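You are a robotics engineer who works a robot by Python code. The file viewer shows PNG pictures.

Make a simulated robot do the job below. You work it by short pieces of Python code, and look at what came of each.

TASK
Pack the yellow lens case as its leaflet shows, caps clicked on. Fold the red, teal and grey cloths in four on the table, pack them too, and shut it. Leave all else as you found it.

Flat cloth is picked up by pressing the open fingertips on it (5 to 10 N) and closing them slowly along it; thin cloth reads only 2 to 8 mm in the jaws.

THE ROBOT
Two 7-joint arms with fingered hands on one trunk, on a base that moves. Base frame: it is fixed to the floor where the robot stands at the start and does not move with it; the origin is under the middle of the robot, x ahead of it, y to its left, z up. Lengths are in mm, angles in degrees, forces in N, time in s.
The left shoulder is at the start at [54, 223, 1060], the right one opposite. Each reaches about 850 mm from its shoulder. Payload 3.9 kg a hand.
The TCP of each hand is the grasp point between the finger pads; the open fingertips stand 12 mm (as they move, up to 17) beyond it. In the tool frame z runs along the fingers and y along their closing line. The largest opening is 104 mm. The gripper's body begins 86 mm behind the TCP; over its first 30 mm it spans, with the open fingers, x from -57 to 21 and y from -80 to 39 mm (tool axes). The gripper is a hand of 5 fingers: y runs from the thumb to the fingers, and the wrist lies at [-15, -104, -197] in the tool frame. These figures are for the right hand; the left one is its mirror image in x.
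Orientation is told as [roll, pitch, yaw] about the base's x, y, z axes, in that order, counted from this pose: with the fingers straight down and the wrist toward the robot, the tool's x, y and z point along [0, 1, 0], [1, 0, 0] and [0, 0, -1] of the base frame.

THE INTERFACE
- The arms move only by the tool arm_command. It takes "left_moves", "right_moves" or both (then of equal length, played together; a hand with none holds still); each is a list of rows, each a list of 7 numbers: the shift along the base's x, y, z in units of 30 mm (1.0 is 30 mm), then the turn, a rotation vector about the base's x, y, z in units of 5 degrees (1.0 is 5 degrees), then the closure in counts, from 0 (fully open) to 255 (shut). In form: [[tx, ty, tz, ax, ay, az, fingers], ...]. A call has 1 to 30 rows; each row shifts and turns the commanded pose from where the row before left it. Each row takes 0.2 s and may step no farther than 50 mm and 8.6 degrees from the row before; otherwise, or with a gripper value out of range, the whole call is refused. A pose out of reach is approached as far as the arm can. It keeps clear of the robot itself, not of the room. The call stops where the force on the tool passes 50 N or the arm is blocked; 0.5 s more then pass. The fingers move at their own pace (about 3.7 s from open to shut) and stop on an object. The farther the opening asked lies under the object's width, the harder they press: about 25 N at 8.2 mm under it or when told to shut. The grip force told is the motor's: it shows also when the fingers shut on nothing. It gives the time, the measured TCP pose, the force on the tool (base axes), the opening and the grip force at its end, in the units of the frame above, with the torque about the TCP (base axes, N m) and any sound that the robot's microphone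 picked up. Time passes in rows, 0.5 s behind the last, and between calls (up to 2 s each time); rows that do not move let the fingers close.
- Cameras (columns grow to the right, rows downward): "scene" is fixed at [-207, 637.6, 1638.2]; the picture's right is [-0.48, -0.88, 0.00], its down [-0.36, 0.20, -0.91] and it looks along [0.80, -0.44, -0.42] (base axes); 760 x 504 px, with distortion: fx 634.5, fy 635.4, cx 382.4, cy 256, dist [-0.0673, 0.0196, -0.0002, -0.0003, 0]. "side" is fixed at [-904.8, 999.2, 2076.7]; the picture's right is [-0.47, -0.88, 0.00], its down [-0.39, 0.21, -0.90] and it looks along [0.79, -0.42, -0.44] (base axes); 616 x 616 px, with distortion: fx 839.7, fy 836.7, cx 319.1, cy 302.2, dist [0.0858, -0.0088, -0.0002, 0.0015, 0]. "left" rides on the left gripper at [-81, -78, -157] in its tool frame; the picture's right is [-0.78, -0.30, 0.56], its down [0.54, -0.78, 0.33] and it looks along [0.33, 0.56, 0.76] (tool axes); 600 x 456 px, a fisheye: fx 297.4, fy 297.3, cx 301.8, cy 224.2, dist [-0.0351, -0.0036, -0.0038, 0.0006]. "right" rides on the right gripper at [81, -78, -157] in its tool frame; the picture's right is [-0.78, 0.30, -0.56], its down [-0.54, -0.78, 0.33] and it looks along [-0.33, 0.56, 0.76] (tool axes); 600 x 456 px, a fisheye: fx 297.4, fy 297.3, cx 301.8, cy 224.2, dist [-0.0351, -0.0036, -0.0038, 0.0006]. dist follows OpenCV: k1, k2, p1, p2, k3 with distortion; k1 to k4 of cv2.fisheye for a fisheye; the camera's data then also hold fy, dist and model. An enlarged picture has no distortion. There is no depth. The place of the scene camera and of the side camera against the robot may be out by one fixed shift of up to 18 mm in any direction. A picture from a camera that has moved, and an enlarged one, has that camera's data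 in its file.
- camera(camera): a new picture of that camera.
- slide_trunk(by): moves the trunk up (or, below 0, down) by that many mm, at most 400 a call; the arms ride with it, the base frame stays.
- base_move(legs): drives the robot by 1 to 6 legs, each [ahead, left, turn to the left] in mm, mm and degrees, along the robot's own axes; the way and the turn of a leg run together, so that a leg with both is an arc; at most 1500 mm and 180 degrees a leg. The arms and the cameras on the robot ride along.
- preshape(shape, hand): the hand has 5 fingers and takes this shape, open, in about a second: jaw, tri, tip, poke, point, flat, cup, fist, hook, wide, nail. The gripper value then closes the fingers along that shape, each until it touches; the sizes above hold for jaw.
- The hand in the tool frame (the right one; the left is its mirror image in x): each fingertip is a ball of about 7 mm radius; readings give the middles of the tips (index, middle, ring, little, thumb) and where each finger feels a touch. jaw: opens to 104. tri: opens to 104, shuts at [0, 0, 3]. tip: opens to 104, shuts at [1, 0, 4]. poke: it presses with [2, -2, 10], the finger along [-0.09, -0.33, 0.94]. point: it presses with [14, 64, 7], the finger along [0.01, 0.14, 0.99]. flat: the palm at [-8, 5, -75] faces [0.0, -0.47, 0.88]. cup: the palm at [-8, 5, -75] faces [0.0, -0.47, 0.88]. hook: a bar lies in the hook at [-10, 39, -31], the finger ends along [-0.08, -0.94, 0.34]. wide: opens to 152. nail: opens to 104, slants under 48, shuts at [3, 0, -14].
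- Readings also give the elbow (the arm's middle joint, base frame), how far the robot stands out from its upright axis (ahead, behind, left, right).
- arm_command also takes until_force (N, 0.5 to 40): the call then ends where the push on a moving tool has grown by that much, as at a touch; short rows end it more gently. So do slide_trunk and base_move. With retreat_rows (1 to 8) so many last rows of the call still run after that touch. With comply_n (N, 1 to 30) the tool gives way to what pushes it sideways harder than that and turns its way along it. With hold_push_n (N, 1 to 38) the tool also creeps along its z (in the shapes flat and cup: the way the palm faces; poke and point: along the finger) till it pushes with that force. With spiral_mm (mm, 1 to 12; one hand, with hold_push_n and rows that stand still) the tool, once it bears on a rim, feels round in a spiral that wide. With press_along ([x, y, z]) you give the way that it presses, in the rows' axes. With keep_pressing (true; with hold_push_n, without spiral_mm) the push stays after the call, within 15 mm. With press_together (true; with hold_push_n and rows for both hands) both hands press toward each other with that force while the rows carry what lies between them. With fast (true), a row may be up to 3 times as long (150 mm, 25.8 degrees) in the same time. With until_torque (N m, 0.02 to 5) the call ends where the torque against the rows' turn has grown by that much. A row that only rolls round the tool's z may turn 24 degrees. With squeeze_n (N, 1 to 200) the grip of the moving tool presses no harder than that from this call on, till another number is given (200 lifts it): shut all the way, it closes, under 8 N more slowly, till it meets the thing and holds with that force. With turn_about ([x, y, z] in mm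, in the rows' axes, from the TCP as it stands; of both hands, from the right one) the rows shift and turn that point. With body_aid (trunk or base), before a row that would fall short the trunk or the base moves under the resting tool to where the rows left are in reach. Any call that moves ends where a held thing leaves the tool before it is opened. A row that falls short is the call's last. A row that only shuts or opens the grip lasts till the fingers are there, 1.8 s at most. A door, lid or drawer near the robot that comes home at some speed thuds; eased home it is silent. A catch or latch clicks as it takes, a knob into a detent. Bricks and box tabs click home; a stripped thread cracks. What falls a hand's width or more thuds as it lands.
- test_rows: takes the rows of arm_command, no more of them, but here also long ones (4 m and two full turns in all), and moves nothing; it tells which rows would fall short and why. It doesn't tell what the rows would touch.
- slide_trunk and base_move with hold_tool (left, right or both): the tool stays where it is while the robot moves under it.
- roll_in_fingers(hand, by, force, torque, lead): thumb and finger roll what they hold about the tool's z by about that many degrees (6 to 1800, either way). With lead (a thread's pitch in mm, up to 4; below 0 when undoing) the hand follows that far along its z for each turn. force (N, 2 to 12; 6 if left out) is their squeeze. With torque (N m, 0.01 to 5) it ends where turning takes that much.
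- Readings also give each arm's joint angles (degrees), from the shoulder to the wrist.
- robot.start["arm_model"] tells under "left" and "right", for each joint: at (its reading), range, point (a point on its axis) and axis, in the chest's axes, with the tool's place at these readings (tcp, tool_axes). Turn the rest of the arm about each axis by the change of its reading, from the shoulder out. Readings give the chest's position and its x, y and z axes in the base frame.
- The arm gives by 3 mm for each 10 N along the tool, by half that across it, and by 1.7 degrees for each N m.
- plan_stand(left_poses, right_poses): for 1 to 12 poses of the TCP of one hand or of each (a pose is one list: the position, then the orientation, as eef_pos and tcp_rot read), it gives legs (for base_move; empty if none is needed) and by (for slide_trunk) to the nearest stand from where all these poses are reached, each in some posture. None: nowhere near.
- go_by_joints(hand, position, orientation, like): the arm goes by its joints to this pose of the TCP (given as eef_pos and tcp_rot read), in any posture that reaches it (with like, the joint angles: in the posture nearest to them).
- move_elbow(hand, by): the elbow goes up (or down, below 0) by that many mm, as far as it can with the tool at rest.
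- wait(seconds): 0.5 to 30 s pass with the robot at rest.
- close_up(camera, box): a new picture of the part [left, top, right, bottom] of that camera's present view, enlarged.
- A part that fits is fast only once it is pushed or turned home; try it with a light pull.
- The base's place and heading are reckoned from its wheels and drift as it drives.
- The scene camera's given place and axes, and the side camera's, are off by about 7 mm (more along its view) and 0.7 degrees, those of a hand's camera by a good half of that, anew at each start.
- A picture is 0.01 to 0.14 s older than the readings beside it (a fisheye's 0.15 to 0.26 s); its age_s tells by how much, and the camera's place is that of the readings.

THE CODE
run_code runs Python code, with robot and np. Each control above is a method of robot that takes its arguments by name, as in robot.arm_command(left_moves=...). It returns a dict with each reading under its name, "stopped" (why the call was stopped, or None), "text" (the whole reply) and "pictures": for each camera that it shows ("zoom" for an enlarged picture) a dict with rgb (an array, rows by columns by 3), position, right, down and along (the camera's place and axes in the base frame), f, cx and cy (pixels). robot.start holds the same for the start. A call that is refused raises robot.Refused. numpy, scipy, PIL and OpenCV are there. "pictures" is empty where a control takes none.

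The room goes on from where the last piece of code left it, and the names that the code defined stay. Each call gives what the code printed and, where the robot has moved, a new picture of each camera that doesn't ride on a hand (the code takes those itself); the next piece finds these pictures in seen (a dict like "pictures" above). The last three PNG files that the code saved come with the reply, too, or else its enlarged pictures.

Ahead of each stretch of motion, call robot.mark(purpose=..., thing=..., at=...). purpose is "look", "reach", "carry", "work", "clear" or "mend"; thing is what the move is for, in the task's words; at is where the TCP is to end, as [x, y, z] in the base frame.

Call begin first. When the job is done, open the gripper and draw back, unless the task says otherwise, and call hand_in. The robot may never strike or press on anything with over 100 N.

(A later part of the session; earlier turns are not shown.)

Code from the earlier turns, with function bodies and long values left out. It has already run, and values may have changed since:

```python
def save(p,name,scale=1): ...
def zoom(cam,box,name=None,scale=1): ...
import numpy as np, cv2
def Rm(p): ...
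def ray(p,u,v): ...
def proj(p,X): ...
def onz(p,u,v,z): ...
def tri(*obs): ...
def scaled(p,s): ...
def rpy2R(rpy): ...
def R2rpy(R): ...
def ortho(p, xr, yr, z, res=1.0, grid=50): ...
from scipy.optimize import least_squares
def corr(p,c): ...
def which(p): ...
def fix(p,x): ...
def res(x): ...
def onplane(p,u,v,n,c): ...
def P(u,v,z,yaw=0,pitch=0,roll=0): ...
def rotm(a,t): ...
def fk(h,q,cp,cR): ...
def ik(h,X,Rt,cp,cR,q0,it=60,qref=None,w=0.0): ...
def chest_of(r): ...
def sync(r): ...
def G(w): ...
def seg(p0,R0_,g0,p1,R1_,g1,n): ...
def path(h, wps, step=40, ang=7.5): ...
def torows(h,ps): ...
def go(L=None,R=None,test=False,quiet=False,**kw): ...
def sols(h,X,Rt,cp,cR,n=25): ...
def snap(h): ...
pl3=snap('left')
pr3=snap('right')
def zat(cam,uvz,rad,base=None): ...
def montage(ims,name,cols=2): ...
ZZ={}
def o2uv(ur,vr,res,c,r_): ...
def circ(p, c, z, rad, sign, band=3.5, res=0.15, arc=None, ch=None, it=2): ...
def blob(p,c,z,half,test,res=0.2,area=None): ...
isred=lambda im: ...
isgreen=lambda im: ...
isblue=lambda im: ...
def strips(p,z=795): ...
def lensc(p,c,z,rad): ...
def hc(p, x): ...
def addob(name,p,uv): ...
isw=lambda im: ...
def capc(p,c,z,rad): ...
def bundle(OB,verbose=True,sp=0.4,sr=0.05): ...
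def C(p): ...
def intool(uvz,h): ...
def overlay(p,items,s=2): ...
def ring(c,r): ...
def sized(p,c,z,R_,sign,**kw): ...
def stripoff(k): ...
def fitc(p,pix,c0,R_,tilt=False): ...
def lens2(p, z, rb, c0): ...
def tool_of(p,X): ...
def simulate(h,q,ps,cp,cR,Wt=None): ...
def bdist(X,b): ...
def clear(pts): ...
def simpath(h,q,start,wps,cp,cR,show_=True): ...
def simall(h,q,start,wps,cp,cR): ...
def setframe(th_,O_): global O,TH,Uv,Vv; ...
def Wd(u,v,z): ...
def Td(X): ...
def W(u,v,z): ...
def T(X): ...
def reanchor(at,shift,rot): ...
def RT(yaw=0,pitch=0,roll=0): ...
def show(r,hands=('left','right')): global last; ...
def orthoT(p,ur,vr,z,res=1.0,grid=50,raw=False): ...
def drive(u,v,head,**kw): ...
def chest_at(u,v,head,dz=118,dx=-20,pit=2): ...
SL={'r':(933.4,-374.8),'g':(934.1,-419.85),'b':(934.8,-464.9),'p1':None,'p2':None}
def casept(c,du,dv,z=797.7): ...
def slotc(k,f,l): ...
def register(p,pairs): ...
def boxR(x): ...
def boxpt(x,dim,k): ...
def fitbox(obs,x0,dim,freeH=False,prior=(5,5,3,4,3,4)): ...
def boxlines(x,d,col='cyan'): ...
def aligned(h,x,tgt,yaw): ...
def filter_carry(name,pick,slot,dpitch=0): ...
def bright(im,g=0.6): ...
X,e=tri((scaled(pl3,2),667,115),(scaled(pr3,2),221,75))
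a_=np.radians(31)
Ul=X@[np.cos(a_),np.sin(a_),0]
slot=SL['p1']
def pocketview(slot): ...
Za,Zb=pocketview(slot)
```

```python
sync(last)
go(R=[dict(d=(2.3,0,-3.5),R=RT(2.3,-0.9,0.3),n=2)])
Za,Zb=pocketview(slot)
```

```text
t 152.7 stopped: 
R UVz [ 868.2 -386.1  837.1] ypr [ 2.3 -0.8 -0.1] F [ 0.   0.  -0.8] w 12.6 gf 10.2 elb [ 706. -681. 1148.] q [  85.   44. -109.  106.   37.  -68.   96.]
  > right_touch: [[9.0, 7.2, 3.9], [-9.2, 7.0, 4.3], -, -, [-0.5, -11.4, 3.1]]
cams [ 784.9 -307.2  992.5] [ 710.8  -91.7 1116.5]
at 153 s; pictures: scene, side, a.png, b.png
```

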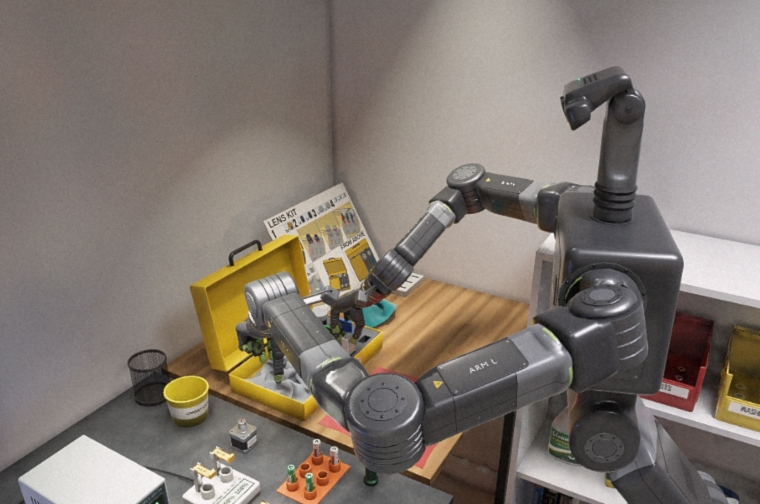

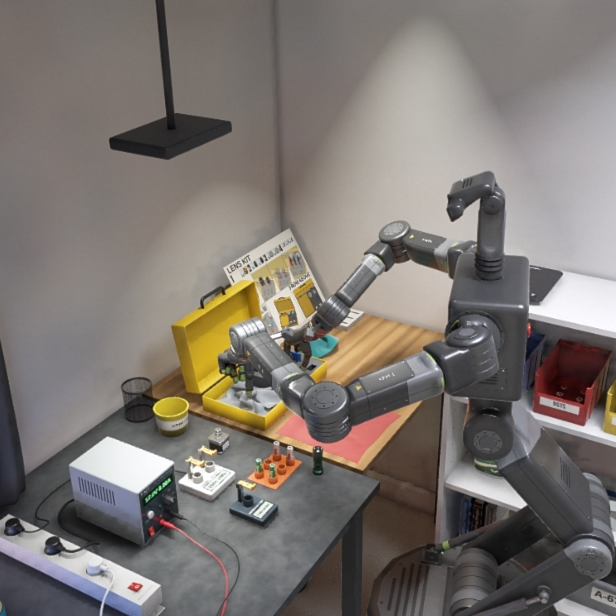

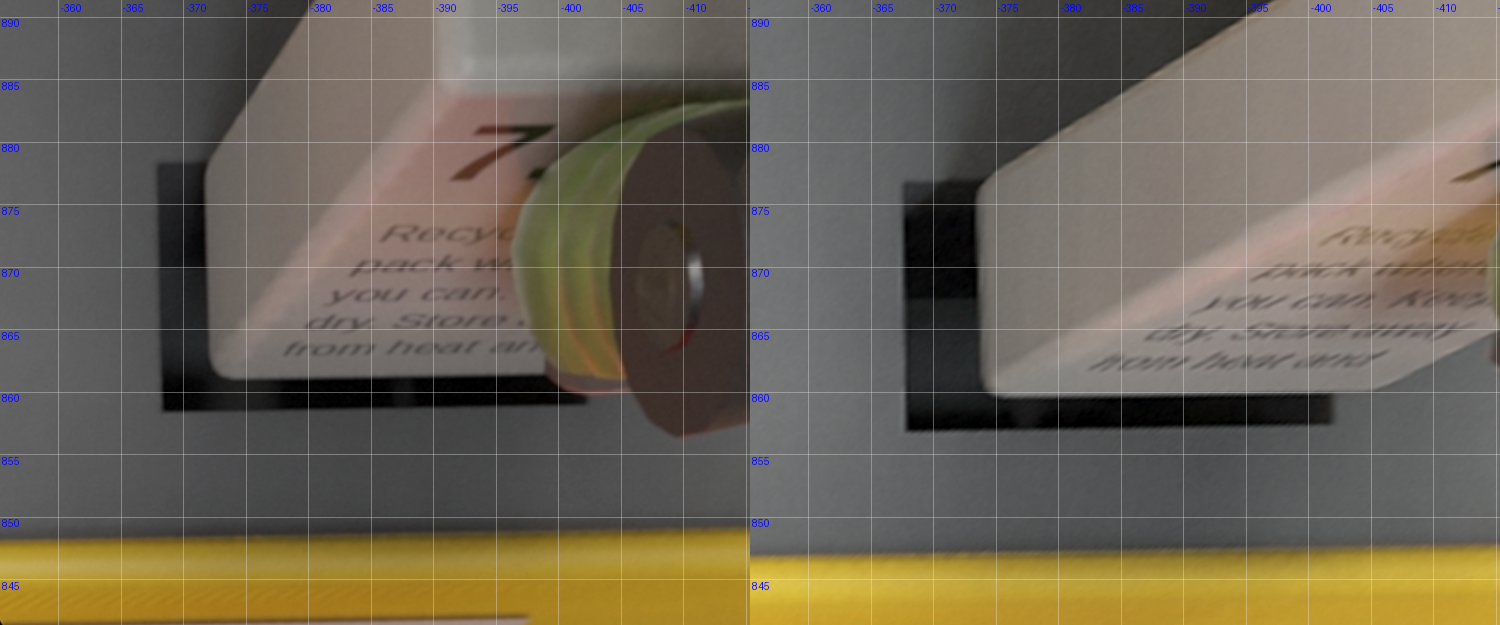

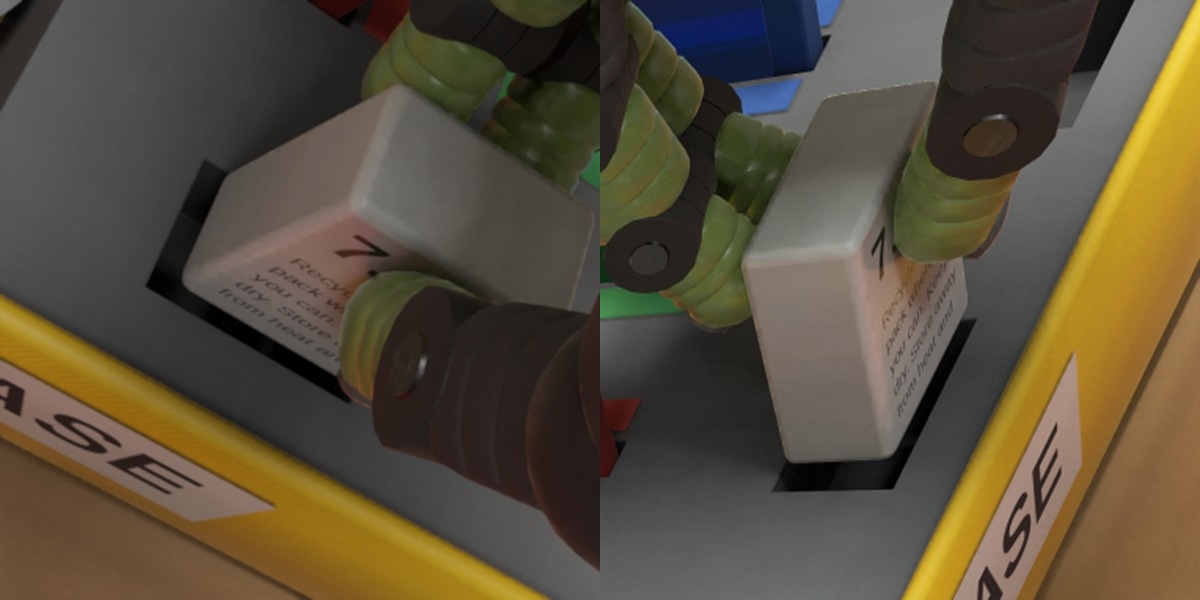

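```python
sync(last)
go(R=[dict(d=(0.3,1.3,0),n=1),dict(n=2),dict(d=(0,0,-5),step=1.7),dict(d=(0,0,-21),step=4.2)],until_force=3.5)
Za,Zb=pocketview(slot)
```

```text
t 154.9 stopped: stopped in row 8 (right hand): the force on the tool changed by as much as was asked; the 
R UVz [ 868.5 -384.5  832.5] ypr [ 2.2 -0.8 -0.1] F [ 0.  -0.1 -0.5] w 11.5 gf 10.1 elb [ 706. -679. 1144.] q [  84.   44. -109.  105.   37.  -68.   97.]
  > right_touch: [[8.8, 7.0, 3.2], [-7.8, 8.1, 5.6], -, -, [-1.8, -10.3, 2.4]]
cams [ 785.2 -305.7  988. ] [ 710.9  -91.6 1116.4]
at 155 s; pictures: scene, side, a.png, b.png
```

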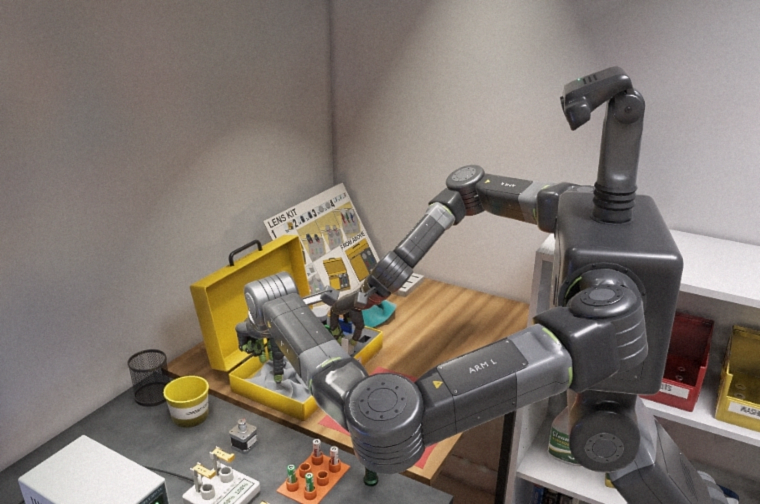

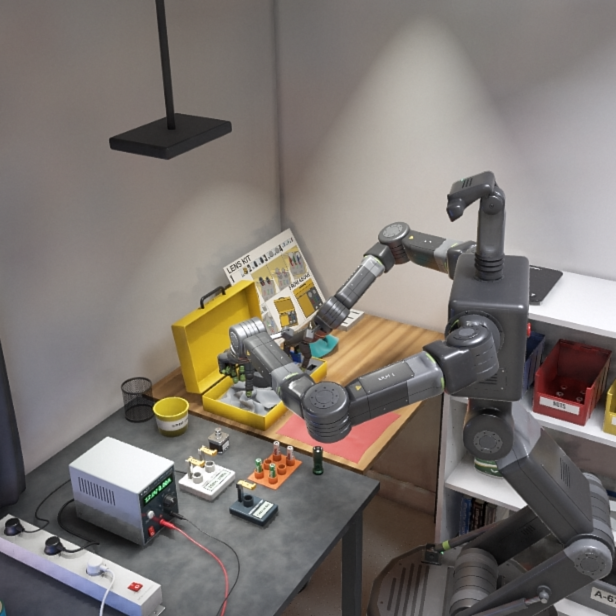

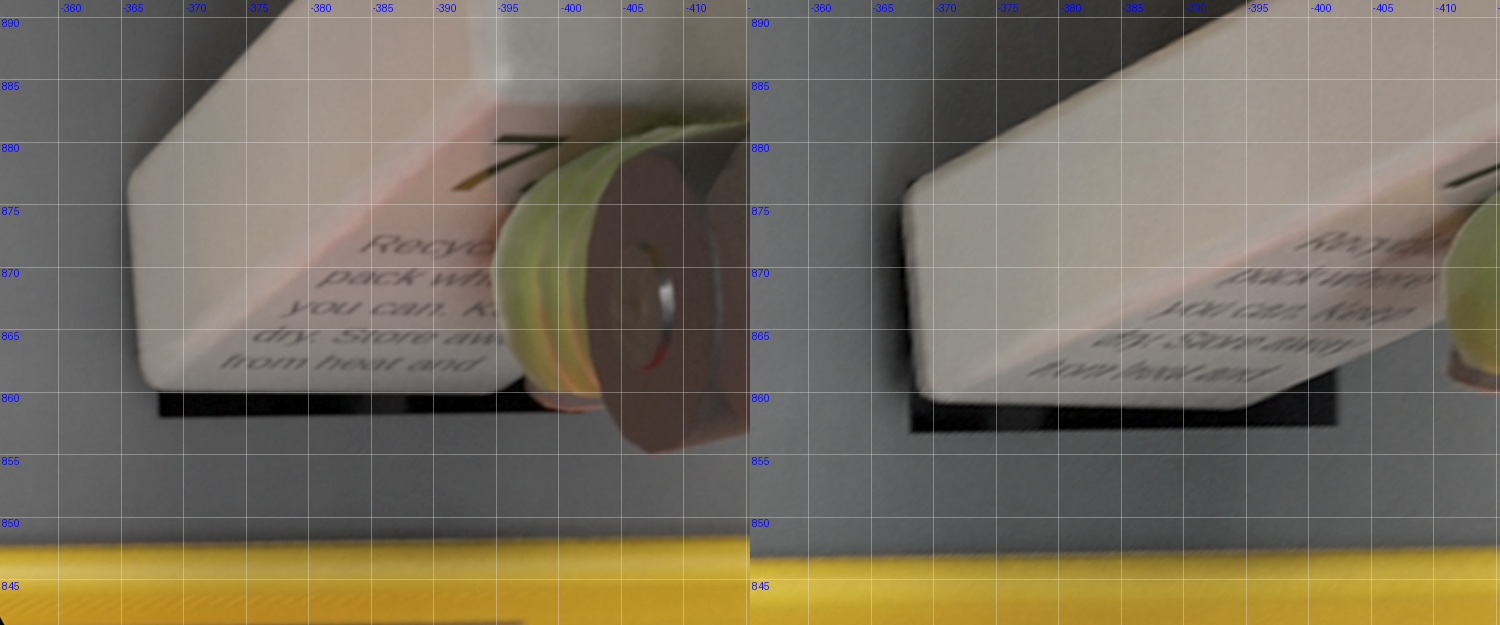

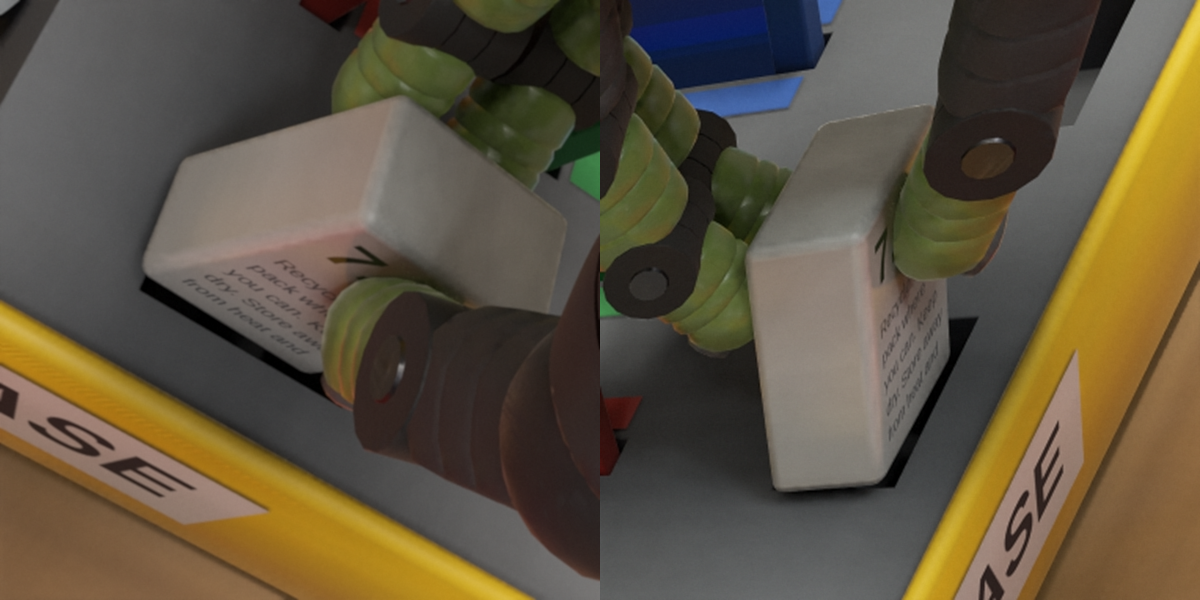

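```python
a2=scaled(C(Za),2); b2=scaled(C(Zb),2); save(a2,'a.png'); save(b2,'b.png')
```

```text
at 155 s; pictures: a.png, b.png
```

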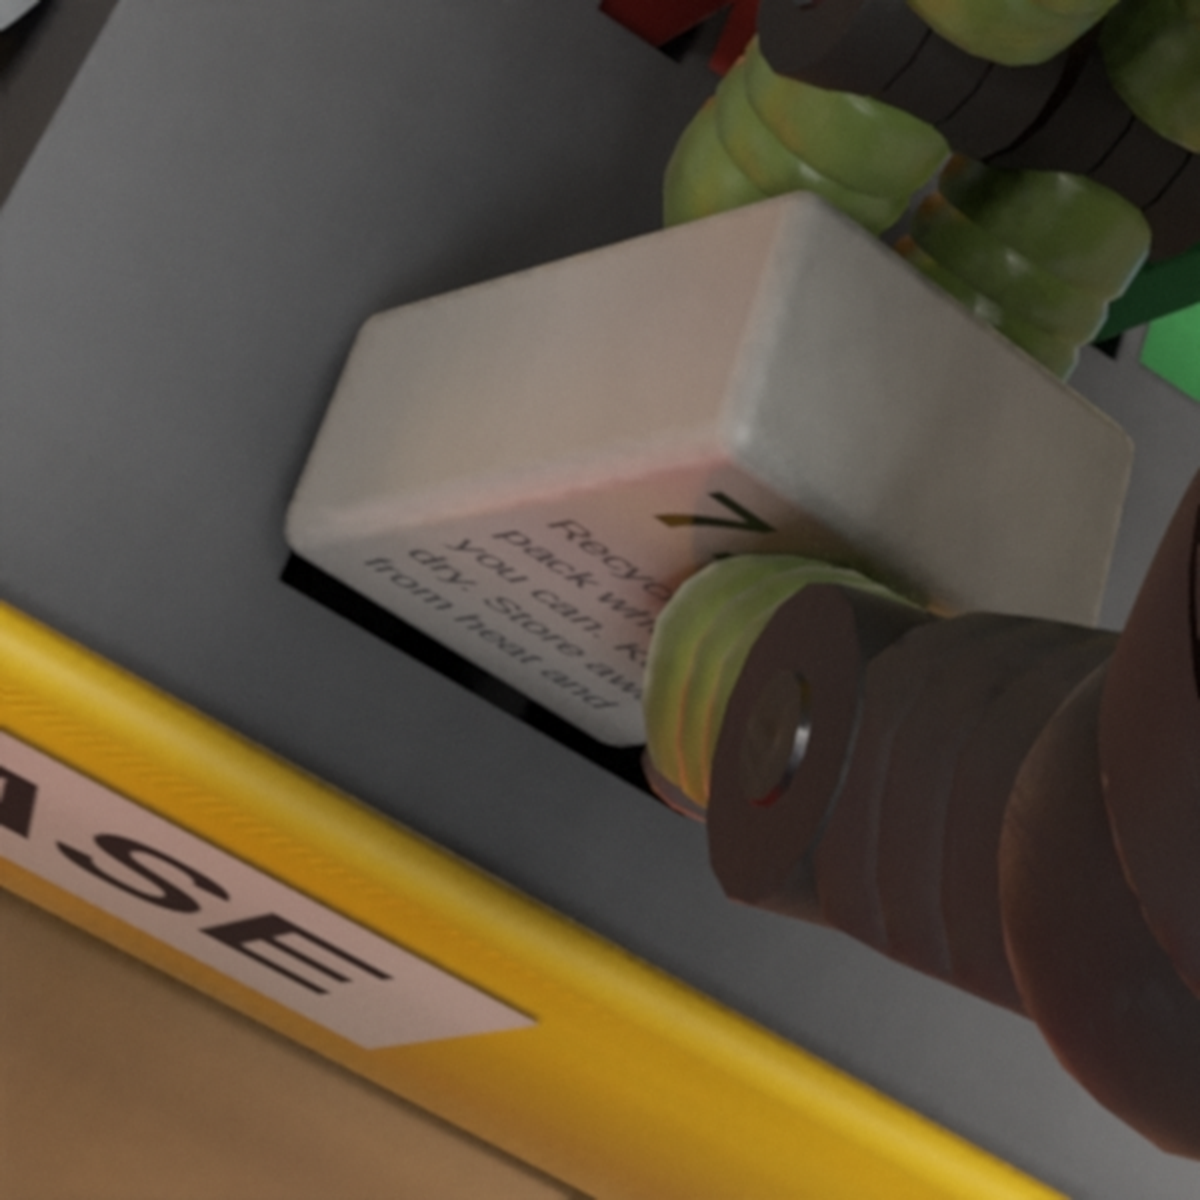

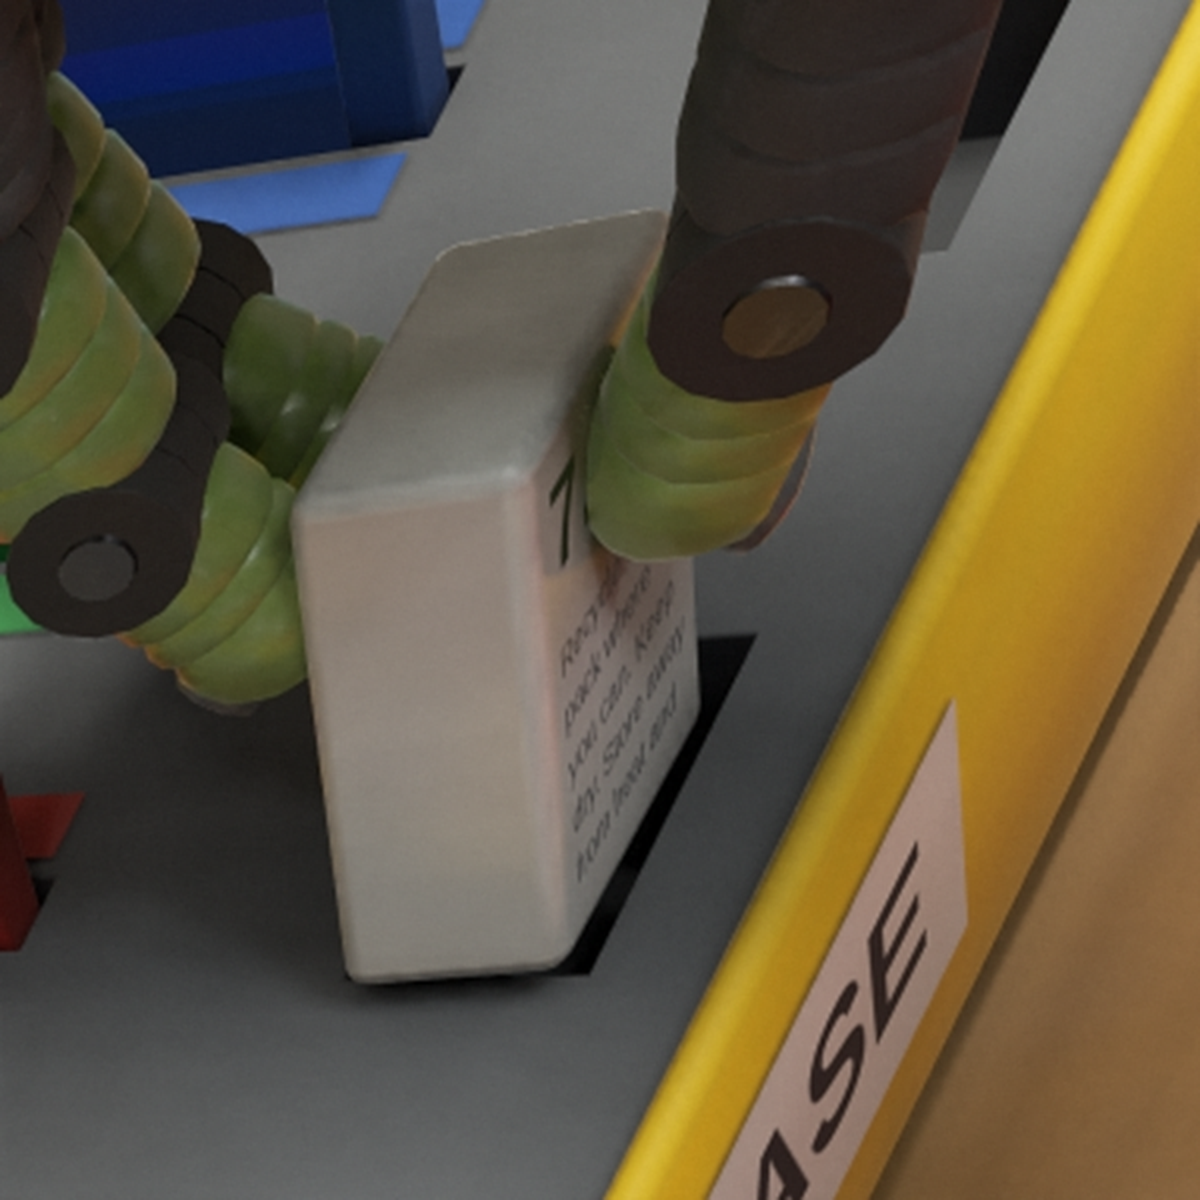

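```python
def pk(k,f,l): return casept(SL[k],10*f,17*l)
def fitround(obs,x0,dim,r0=1.8,prior=(5,5,4,5,4,15),free=True):
    def f(y):
        x=y[:6]; r_=y[6]; d=np.array(dim)+y[7:10]; out=[]
        def pt(k): return W(*(x[:3]+boxR(x)@np.array([k[0]*(d[0]/2-r_),k[1]*(d[1]/2-r_),r_+k[2]*(d[2]-2*r_)])))
        cen=W(*(x[:3]+boxR(x)@[0,0,d[2]/2]))
        for p,k0,k1,uvs in obs:
            A,B=pt(k0),pt(k1)
            for uv in uvs:
                o,dd=ray(p,*uv); n=np.cross(B-A,dd); n/=np.linalg.norm(n)
                if n@(cen-A)>0: n=-n
                out.append(((o-A)@n-r_)/0.15)
        return np.r_[out,(x-x0)/np.array(prior),(r_-r0)/(0.6 if free else .01),y[7:10]/(0.4 if free else .01)]
    s=least_squares(f,np.r_[x0,r0,0,0,0]); cov=np.linalg.inv(s.jac.T@s.jac)
    print('foot',s.x[:3],'yaw,aboutV,aboutU',s.x[3:6],'r',s.x[6].round(1),'dim',np.array(dim)+s.x[7:10],'sd',np.sqrt(np.diag(cov))[:6].round(2).tolist(),'max res',(np.abs(s.fun[:-10]).max()*0.15).round(2)); return s.x[:6]
a=register(a2,[(pk('p1',-1,1),(279,580)),(slotc('r',-1,1),(681,61)),(slotc('g',-1,1),(1117,359))])
b=register(b2,[(pk('p1',-1,1),(590,973)),(pk('p1',-1,-1),(757,634)),(pk('p2',-1,1),(947,249)),(slotc('b',-1,-1),(465,65)),(slotc('r',-1,-1),(56,878))])
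obs=[(a,(1,1,0),(-1,1,0),[(352,345),(298,485)]),(a,(-1,1,0),(-1,-1,0),[(320,573),(580,730)]),(a,(1,1,0),(1,1,1),[(420,298),(760,199)]),(a,(1,1,1),(1,-1,1),[(850,214),(1100,412)]),(a,(1,-1,1),(-1,-1,1),[(1130,470),(1103,600)]),
(b,(1,1,0),(-1,1,0),[(380,982),(530,973)]),(b,(-1,1,0),(-1,-1,0),[(580,932),(690,735)]),(b,(1,1,0),(1,1,1),[(340,940),(298,560)]),(b,(1,1,1),(1,-1,1),[(312,470),(428,275)]),(b,(1,-1,1),(-1,-1,1),[(480,238),(630,213)]),(b,(-1,-1,0),(-1,-1,1),[(699,690),(694,580)])]
x=fitround(obs,np.array([866.4,-381,797,1,0,10]),(18,32,46))
overlay(a,boxlines(x,(18,32,46))+[([pk('p1',*k) for k in [(1,1),(1,-1),(-1,-1),(-1,1),(1,1)]],'yellow')],1).save('a.png')
print([boxpt(x,(18,32,46),k).round(1) for k in [(1,1,0),(-1,1,0),(1,-1,0),(-1,-1,0)]],[pk('p1',*k).round(1) for k in [(1,1),(-1,1),(1,-1),(-1,-1)]])
```

```text
reg [4.1, -4.97, -1.15, -0.41, 1.66, 4.07] max res mm 1.96
reg [-0.22, -0.49, 1.95, -0.02, 0.24, 0.12] max res mm 0.19
foot [ 864.3 -375.8  803. ] yaw,aboutV,aboutU [ 3.4 -0.2  6.4] r 2.9 dim [18.4 30.6 45.8] sd [0.14, 0.18, 0.24, 0.31, 0.3, 0.38] max res 1.2
[array([ 872.3, -359.4,  804.9]), array([ 854.4, -360.5,  804.8]), array([ 874.2, -391.1,  801.3]), array([ 856.3, -392.2,  801.2])] [array([ 876.1, -368.1,  797.7]), array([ 856.1, -368.5,  797.7]), array([ 876.7, -402.1,  797.7]), array([ 856.7, -402.5,  797.7])]
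at 155 s; pictures: a.png
```

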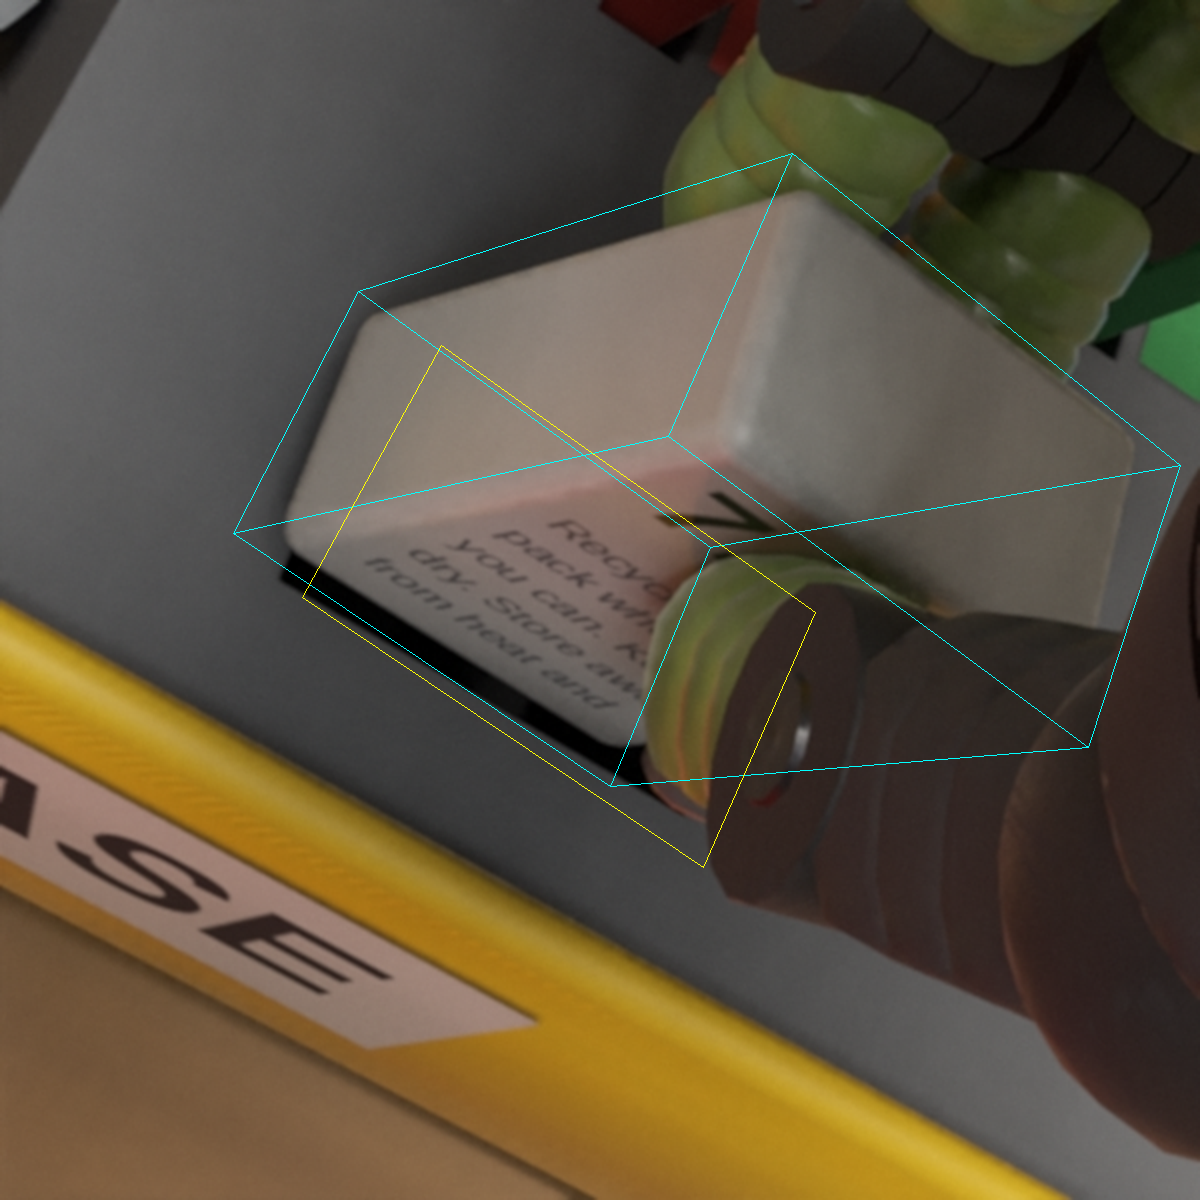

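```python
a=register(a2,[(pk('p1',-1,1),(279,580)),(slotc('r',-1,-1),(681,61)),(slotc('g',-1,-1),(1117,359))])
obs=[((a if o[0]['position'][2]<1050 else b),)+o[1:] for o in obs]
x=fitround(obs,np.array([866.4,-381,797,1,0,10]),(18,32,46))
it=boxlines(x,(18,32,46))+[([pk('p1',*k) for k in [(1,1),(1,-1),(-1,-1),(-1,1),(1,1)]],'yellow')]
overlay(a,it,1).save('a.png'); overlay(b,it,1).save('b.png')
print([boxpt(x,(18,32,46),k).round(1) for k in [(1,1,0),(-1,1,0),(1,-1,0),(-1,-1,0)]])
```

```text
reg [-0.8, -1.06, 0.04, -0.17, 0.15, 0.23] max res mm 0.11
foot [ 866.5 -380.1  797.8] yaw,aboutV,aboutU [3.3 0.7 9.4] r 2.2 dim [18.3 31.6 45.7] sd [0.14, 0.19, 0.26, 0.3, 0.29, 0.39] max res 0.21
[array([ 874.6, -363.8,  800.3]), array([ 856.6, -364.9,  800.5]), array([ 876.3, -395.4,  795.1]), array([ 858.3, -396.4,  795.3])]
at 155 s; pictures: a.png, b.png
```

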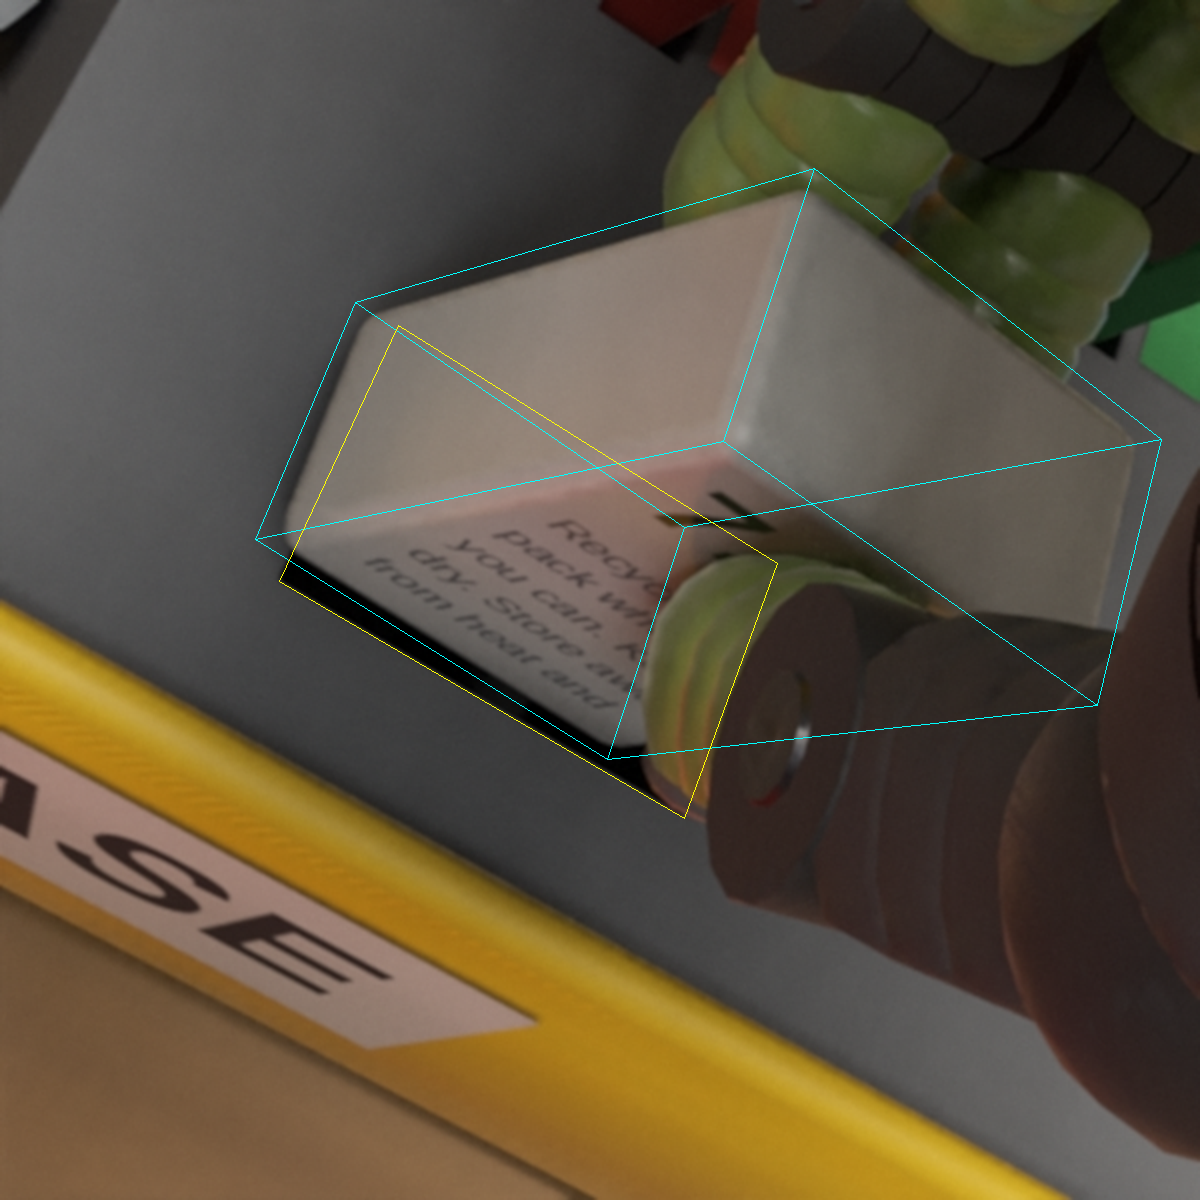

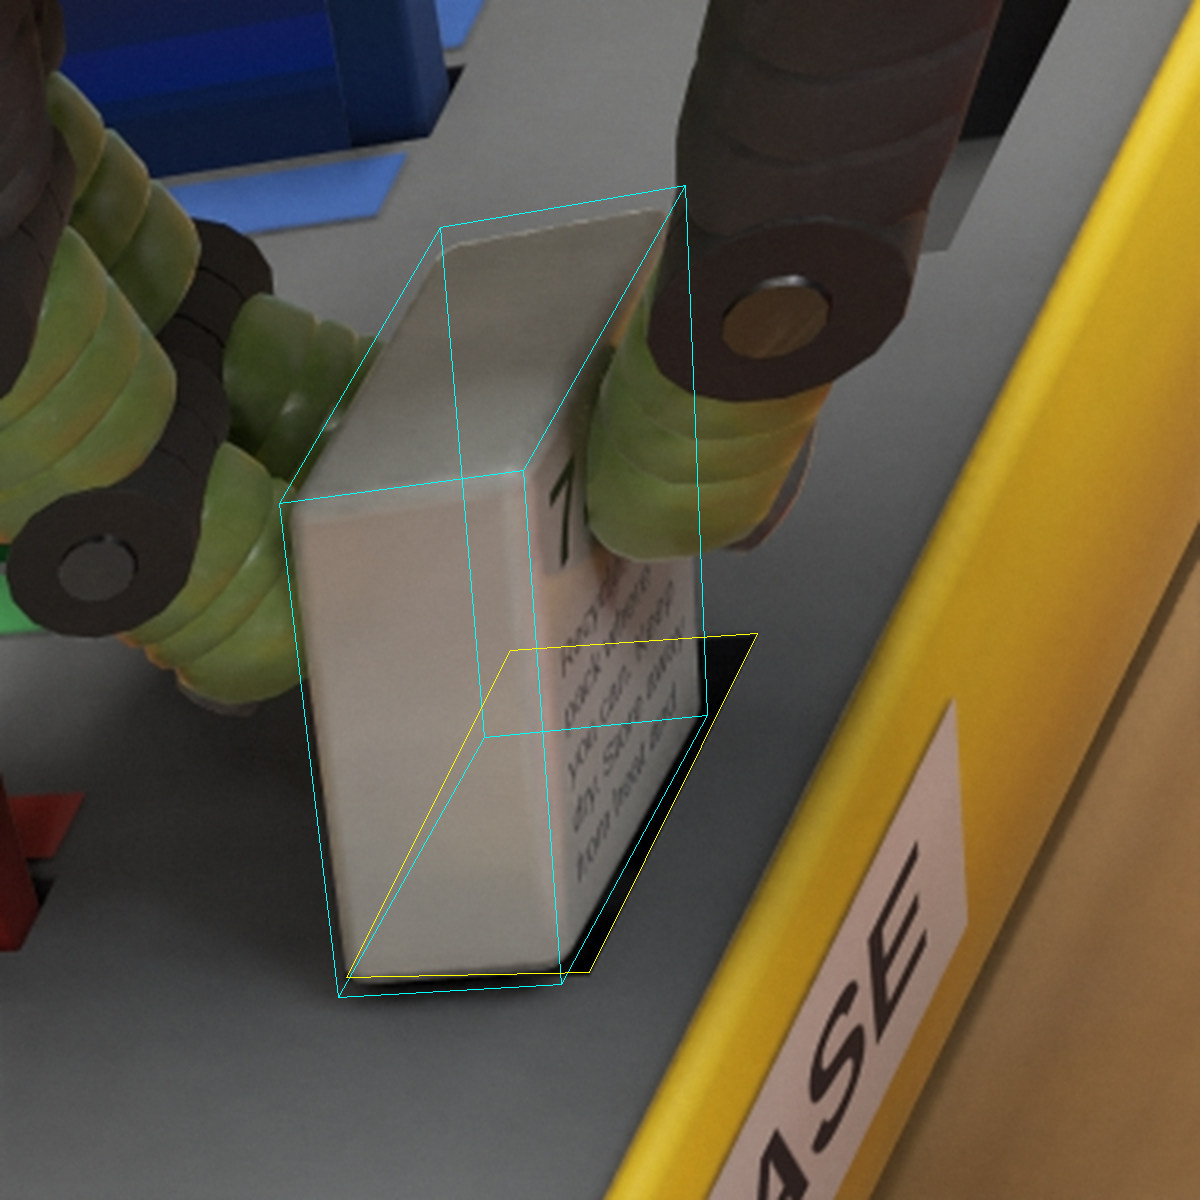

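```python
sync(last)
robot.mark(purpose='mend',thing='battery',at=list(W(866,-388,812)))
def aligned2(h,x,tgt,ang):
    Rz=rotm([0,0,1],np.radians(TH)); dR=Rz@boxR(np.r_[0,0,0,ang])@boxR(x).T@Rz.T
    p=np.array(last[h+'_eef_pos']); R=rpy2R(last[h+'_tcp_rot'])
    return tuple(T(W(*tgt)+dR@(p-W(*x[:3])))),dR@R
p1_,R1_=aligned2('right',x,(866.4,-385.3,798),(1.5,0.3,8)); p2_,R2_=aligned2('right',x,(866.4,-385.4,793),(0.9,0,0))
go(R=[dict(p=p1_,R=R1_,n=3),dict(p=p2_,R=R2_,n=4),dict(d=(0,0,-18),step=4)],until_force=3.5)
Za,Zb=pocketview(slot)
```

```text
t 158.0 stopped: stopped in row 12 (right hand): the force on the tool changed by as much as was asked; the
R UVz [ 867.9 -384.2  812.9] ypr [ 0.3 -1.9 -9.3] F [-0.5 -0.6  1.4] w 12.2 gf 10.4 elb [ 717. -642. 1132.] q [  83.   37. -110.  101.   36.  -77.   96.]
  > right_touch: [[8.8, 6.4, 4.1], [-9.4, 8.1, 4.2], -, -, [0.4, -10.7, 2.5]]
cams [ 784.8 -278.5  951.8] [ 710.8  -91.5 1116.4]
at 158 s; pictures: scene, side, a.png, b.png
```

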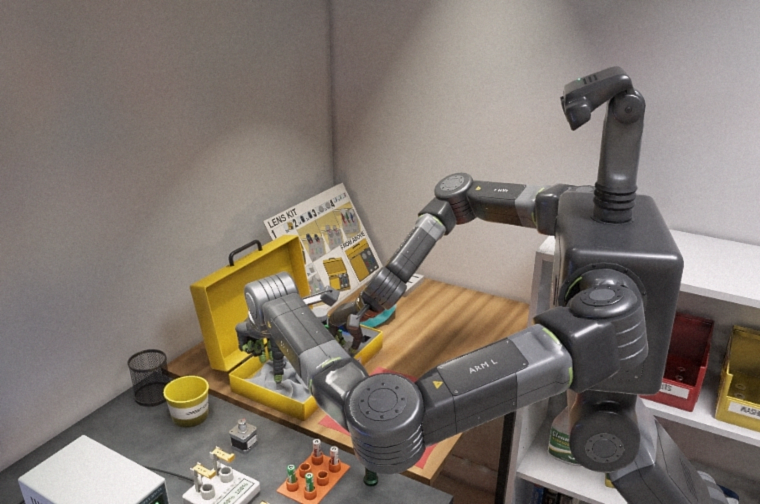

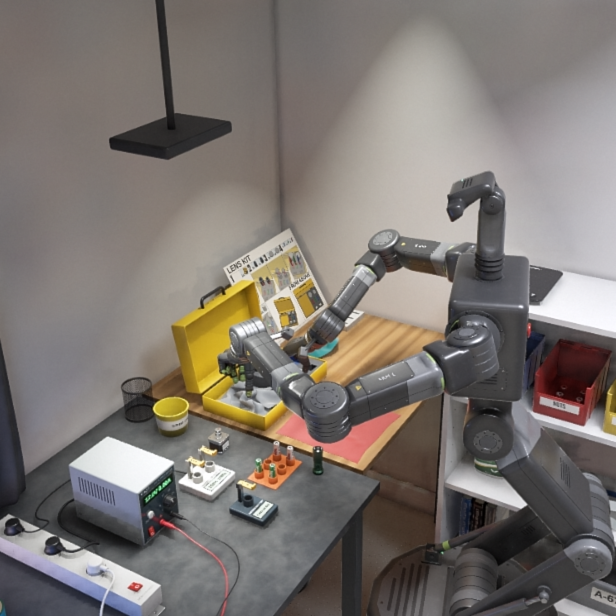

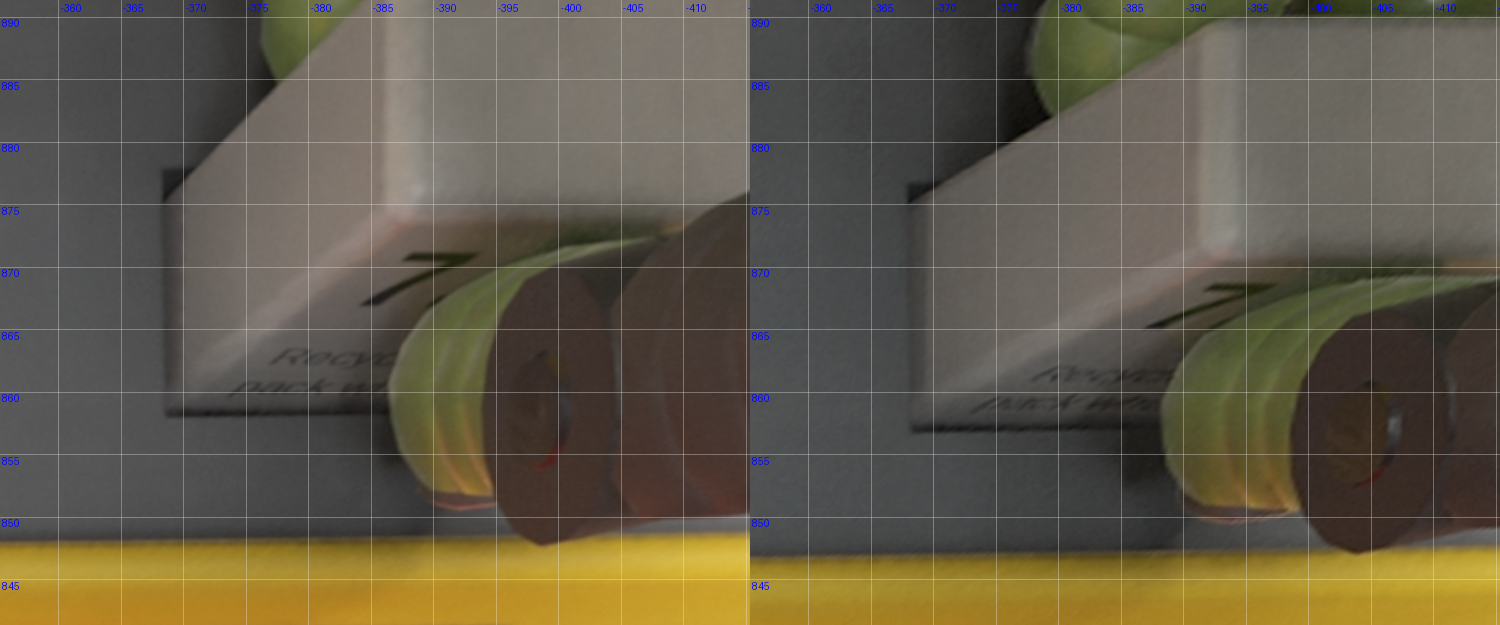

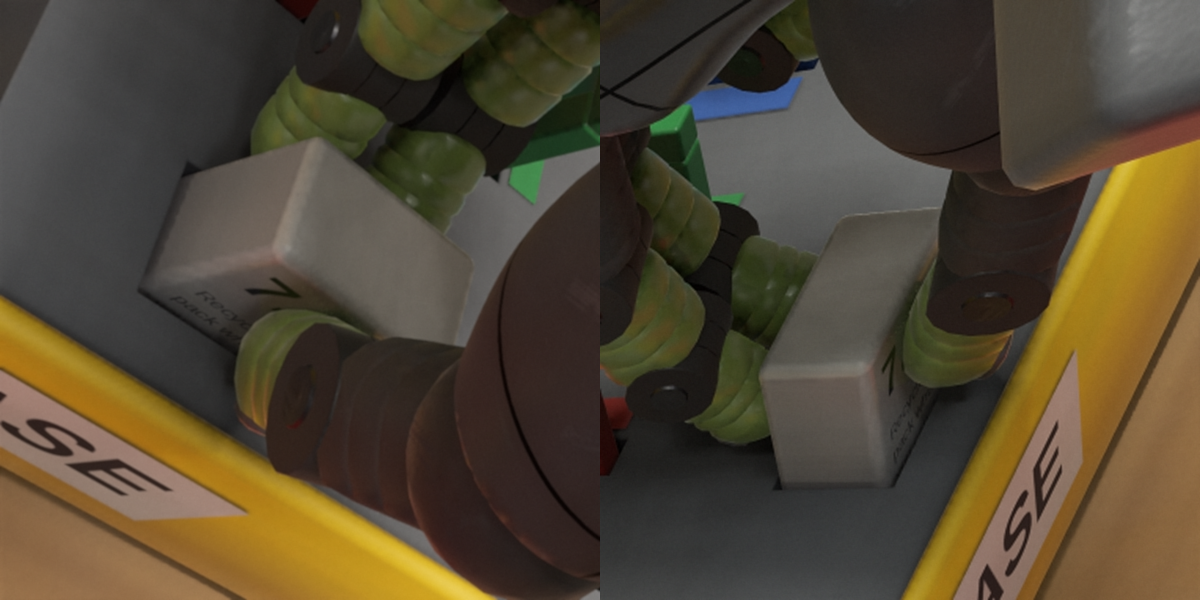

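```python
sync(last)
robot.mark(purpose='clear',thing='battery',at=list(W(868,-384,860)))
go(R=[dict(g=G(25),n=1),dict(d=(0,0,45),step=22)],quiet=True)
robot.mark(purpose='reach',thing='second battery',at=list(W(994.5,-725.5,788)))
go(R=[dict(p=(900,-560,865),R=RT(-35,-1,-3),g=G(32)),dict(p=(985,-710,845),R=RT(-66,-1)),dict(p=(994.5,-725.5,825),R=RT(-68,-1),step=20)])
ZZ['batR25']=zat('right',(995,-725,790),45)
montage([ZZ['batR25']['rgb'],orthoT(C(ZZ['batR25']),(965,1025),(-760,-690),796,0.1,grid=10)],'a.png')
save(zat('left',(890,-420,810),85),'b.png')
```

```text
t 163.4 stopped: 
R UVz [ 993.7 -725.7  824.1] ypr [-68.   -0.7  -0.1] F [-0.  -0.2 -0.2] w 30.4 gf 0.0 elb [ 676. -733. 1135.] q [  80.   54. -102.   62.   55.  -75.  107.]
at 163 s; pictures: scene, side, a.png, b.png
```

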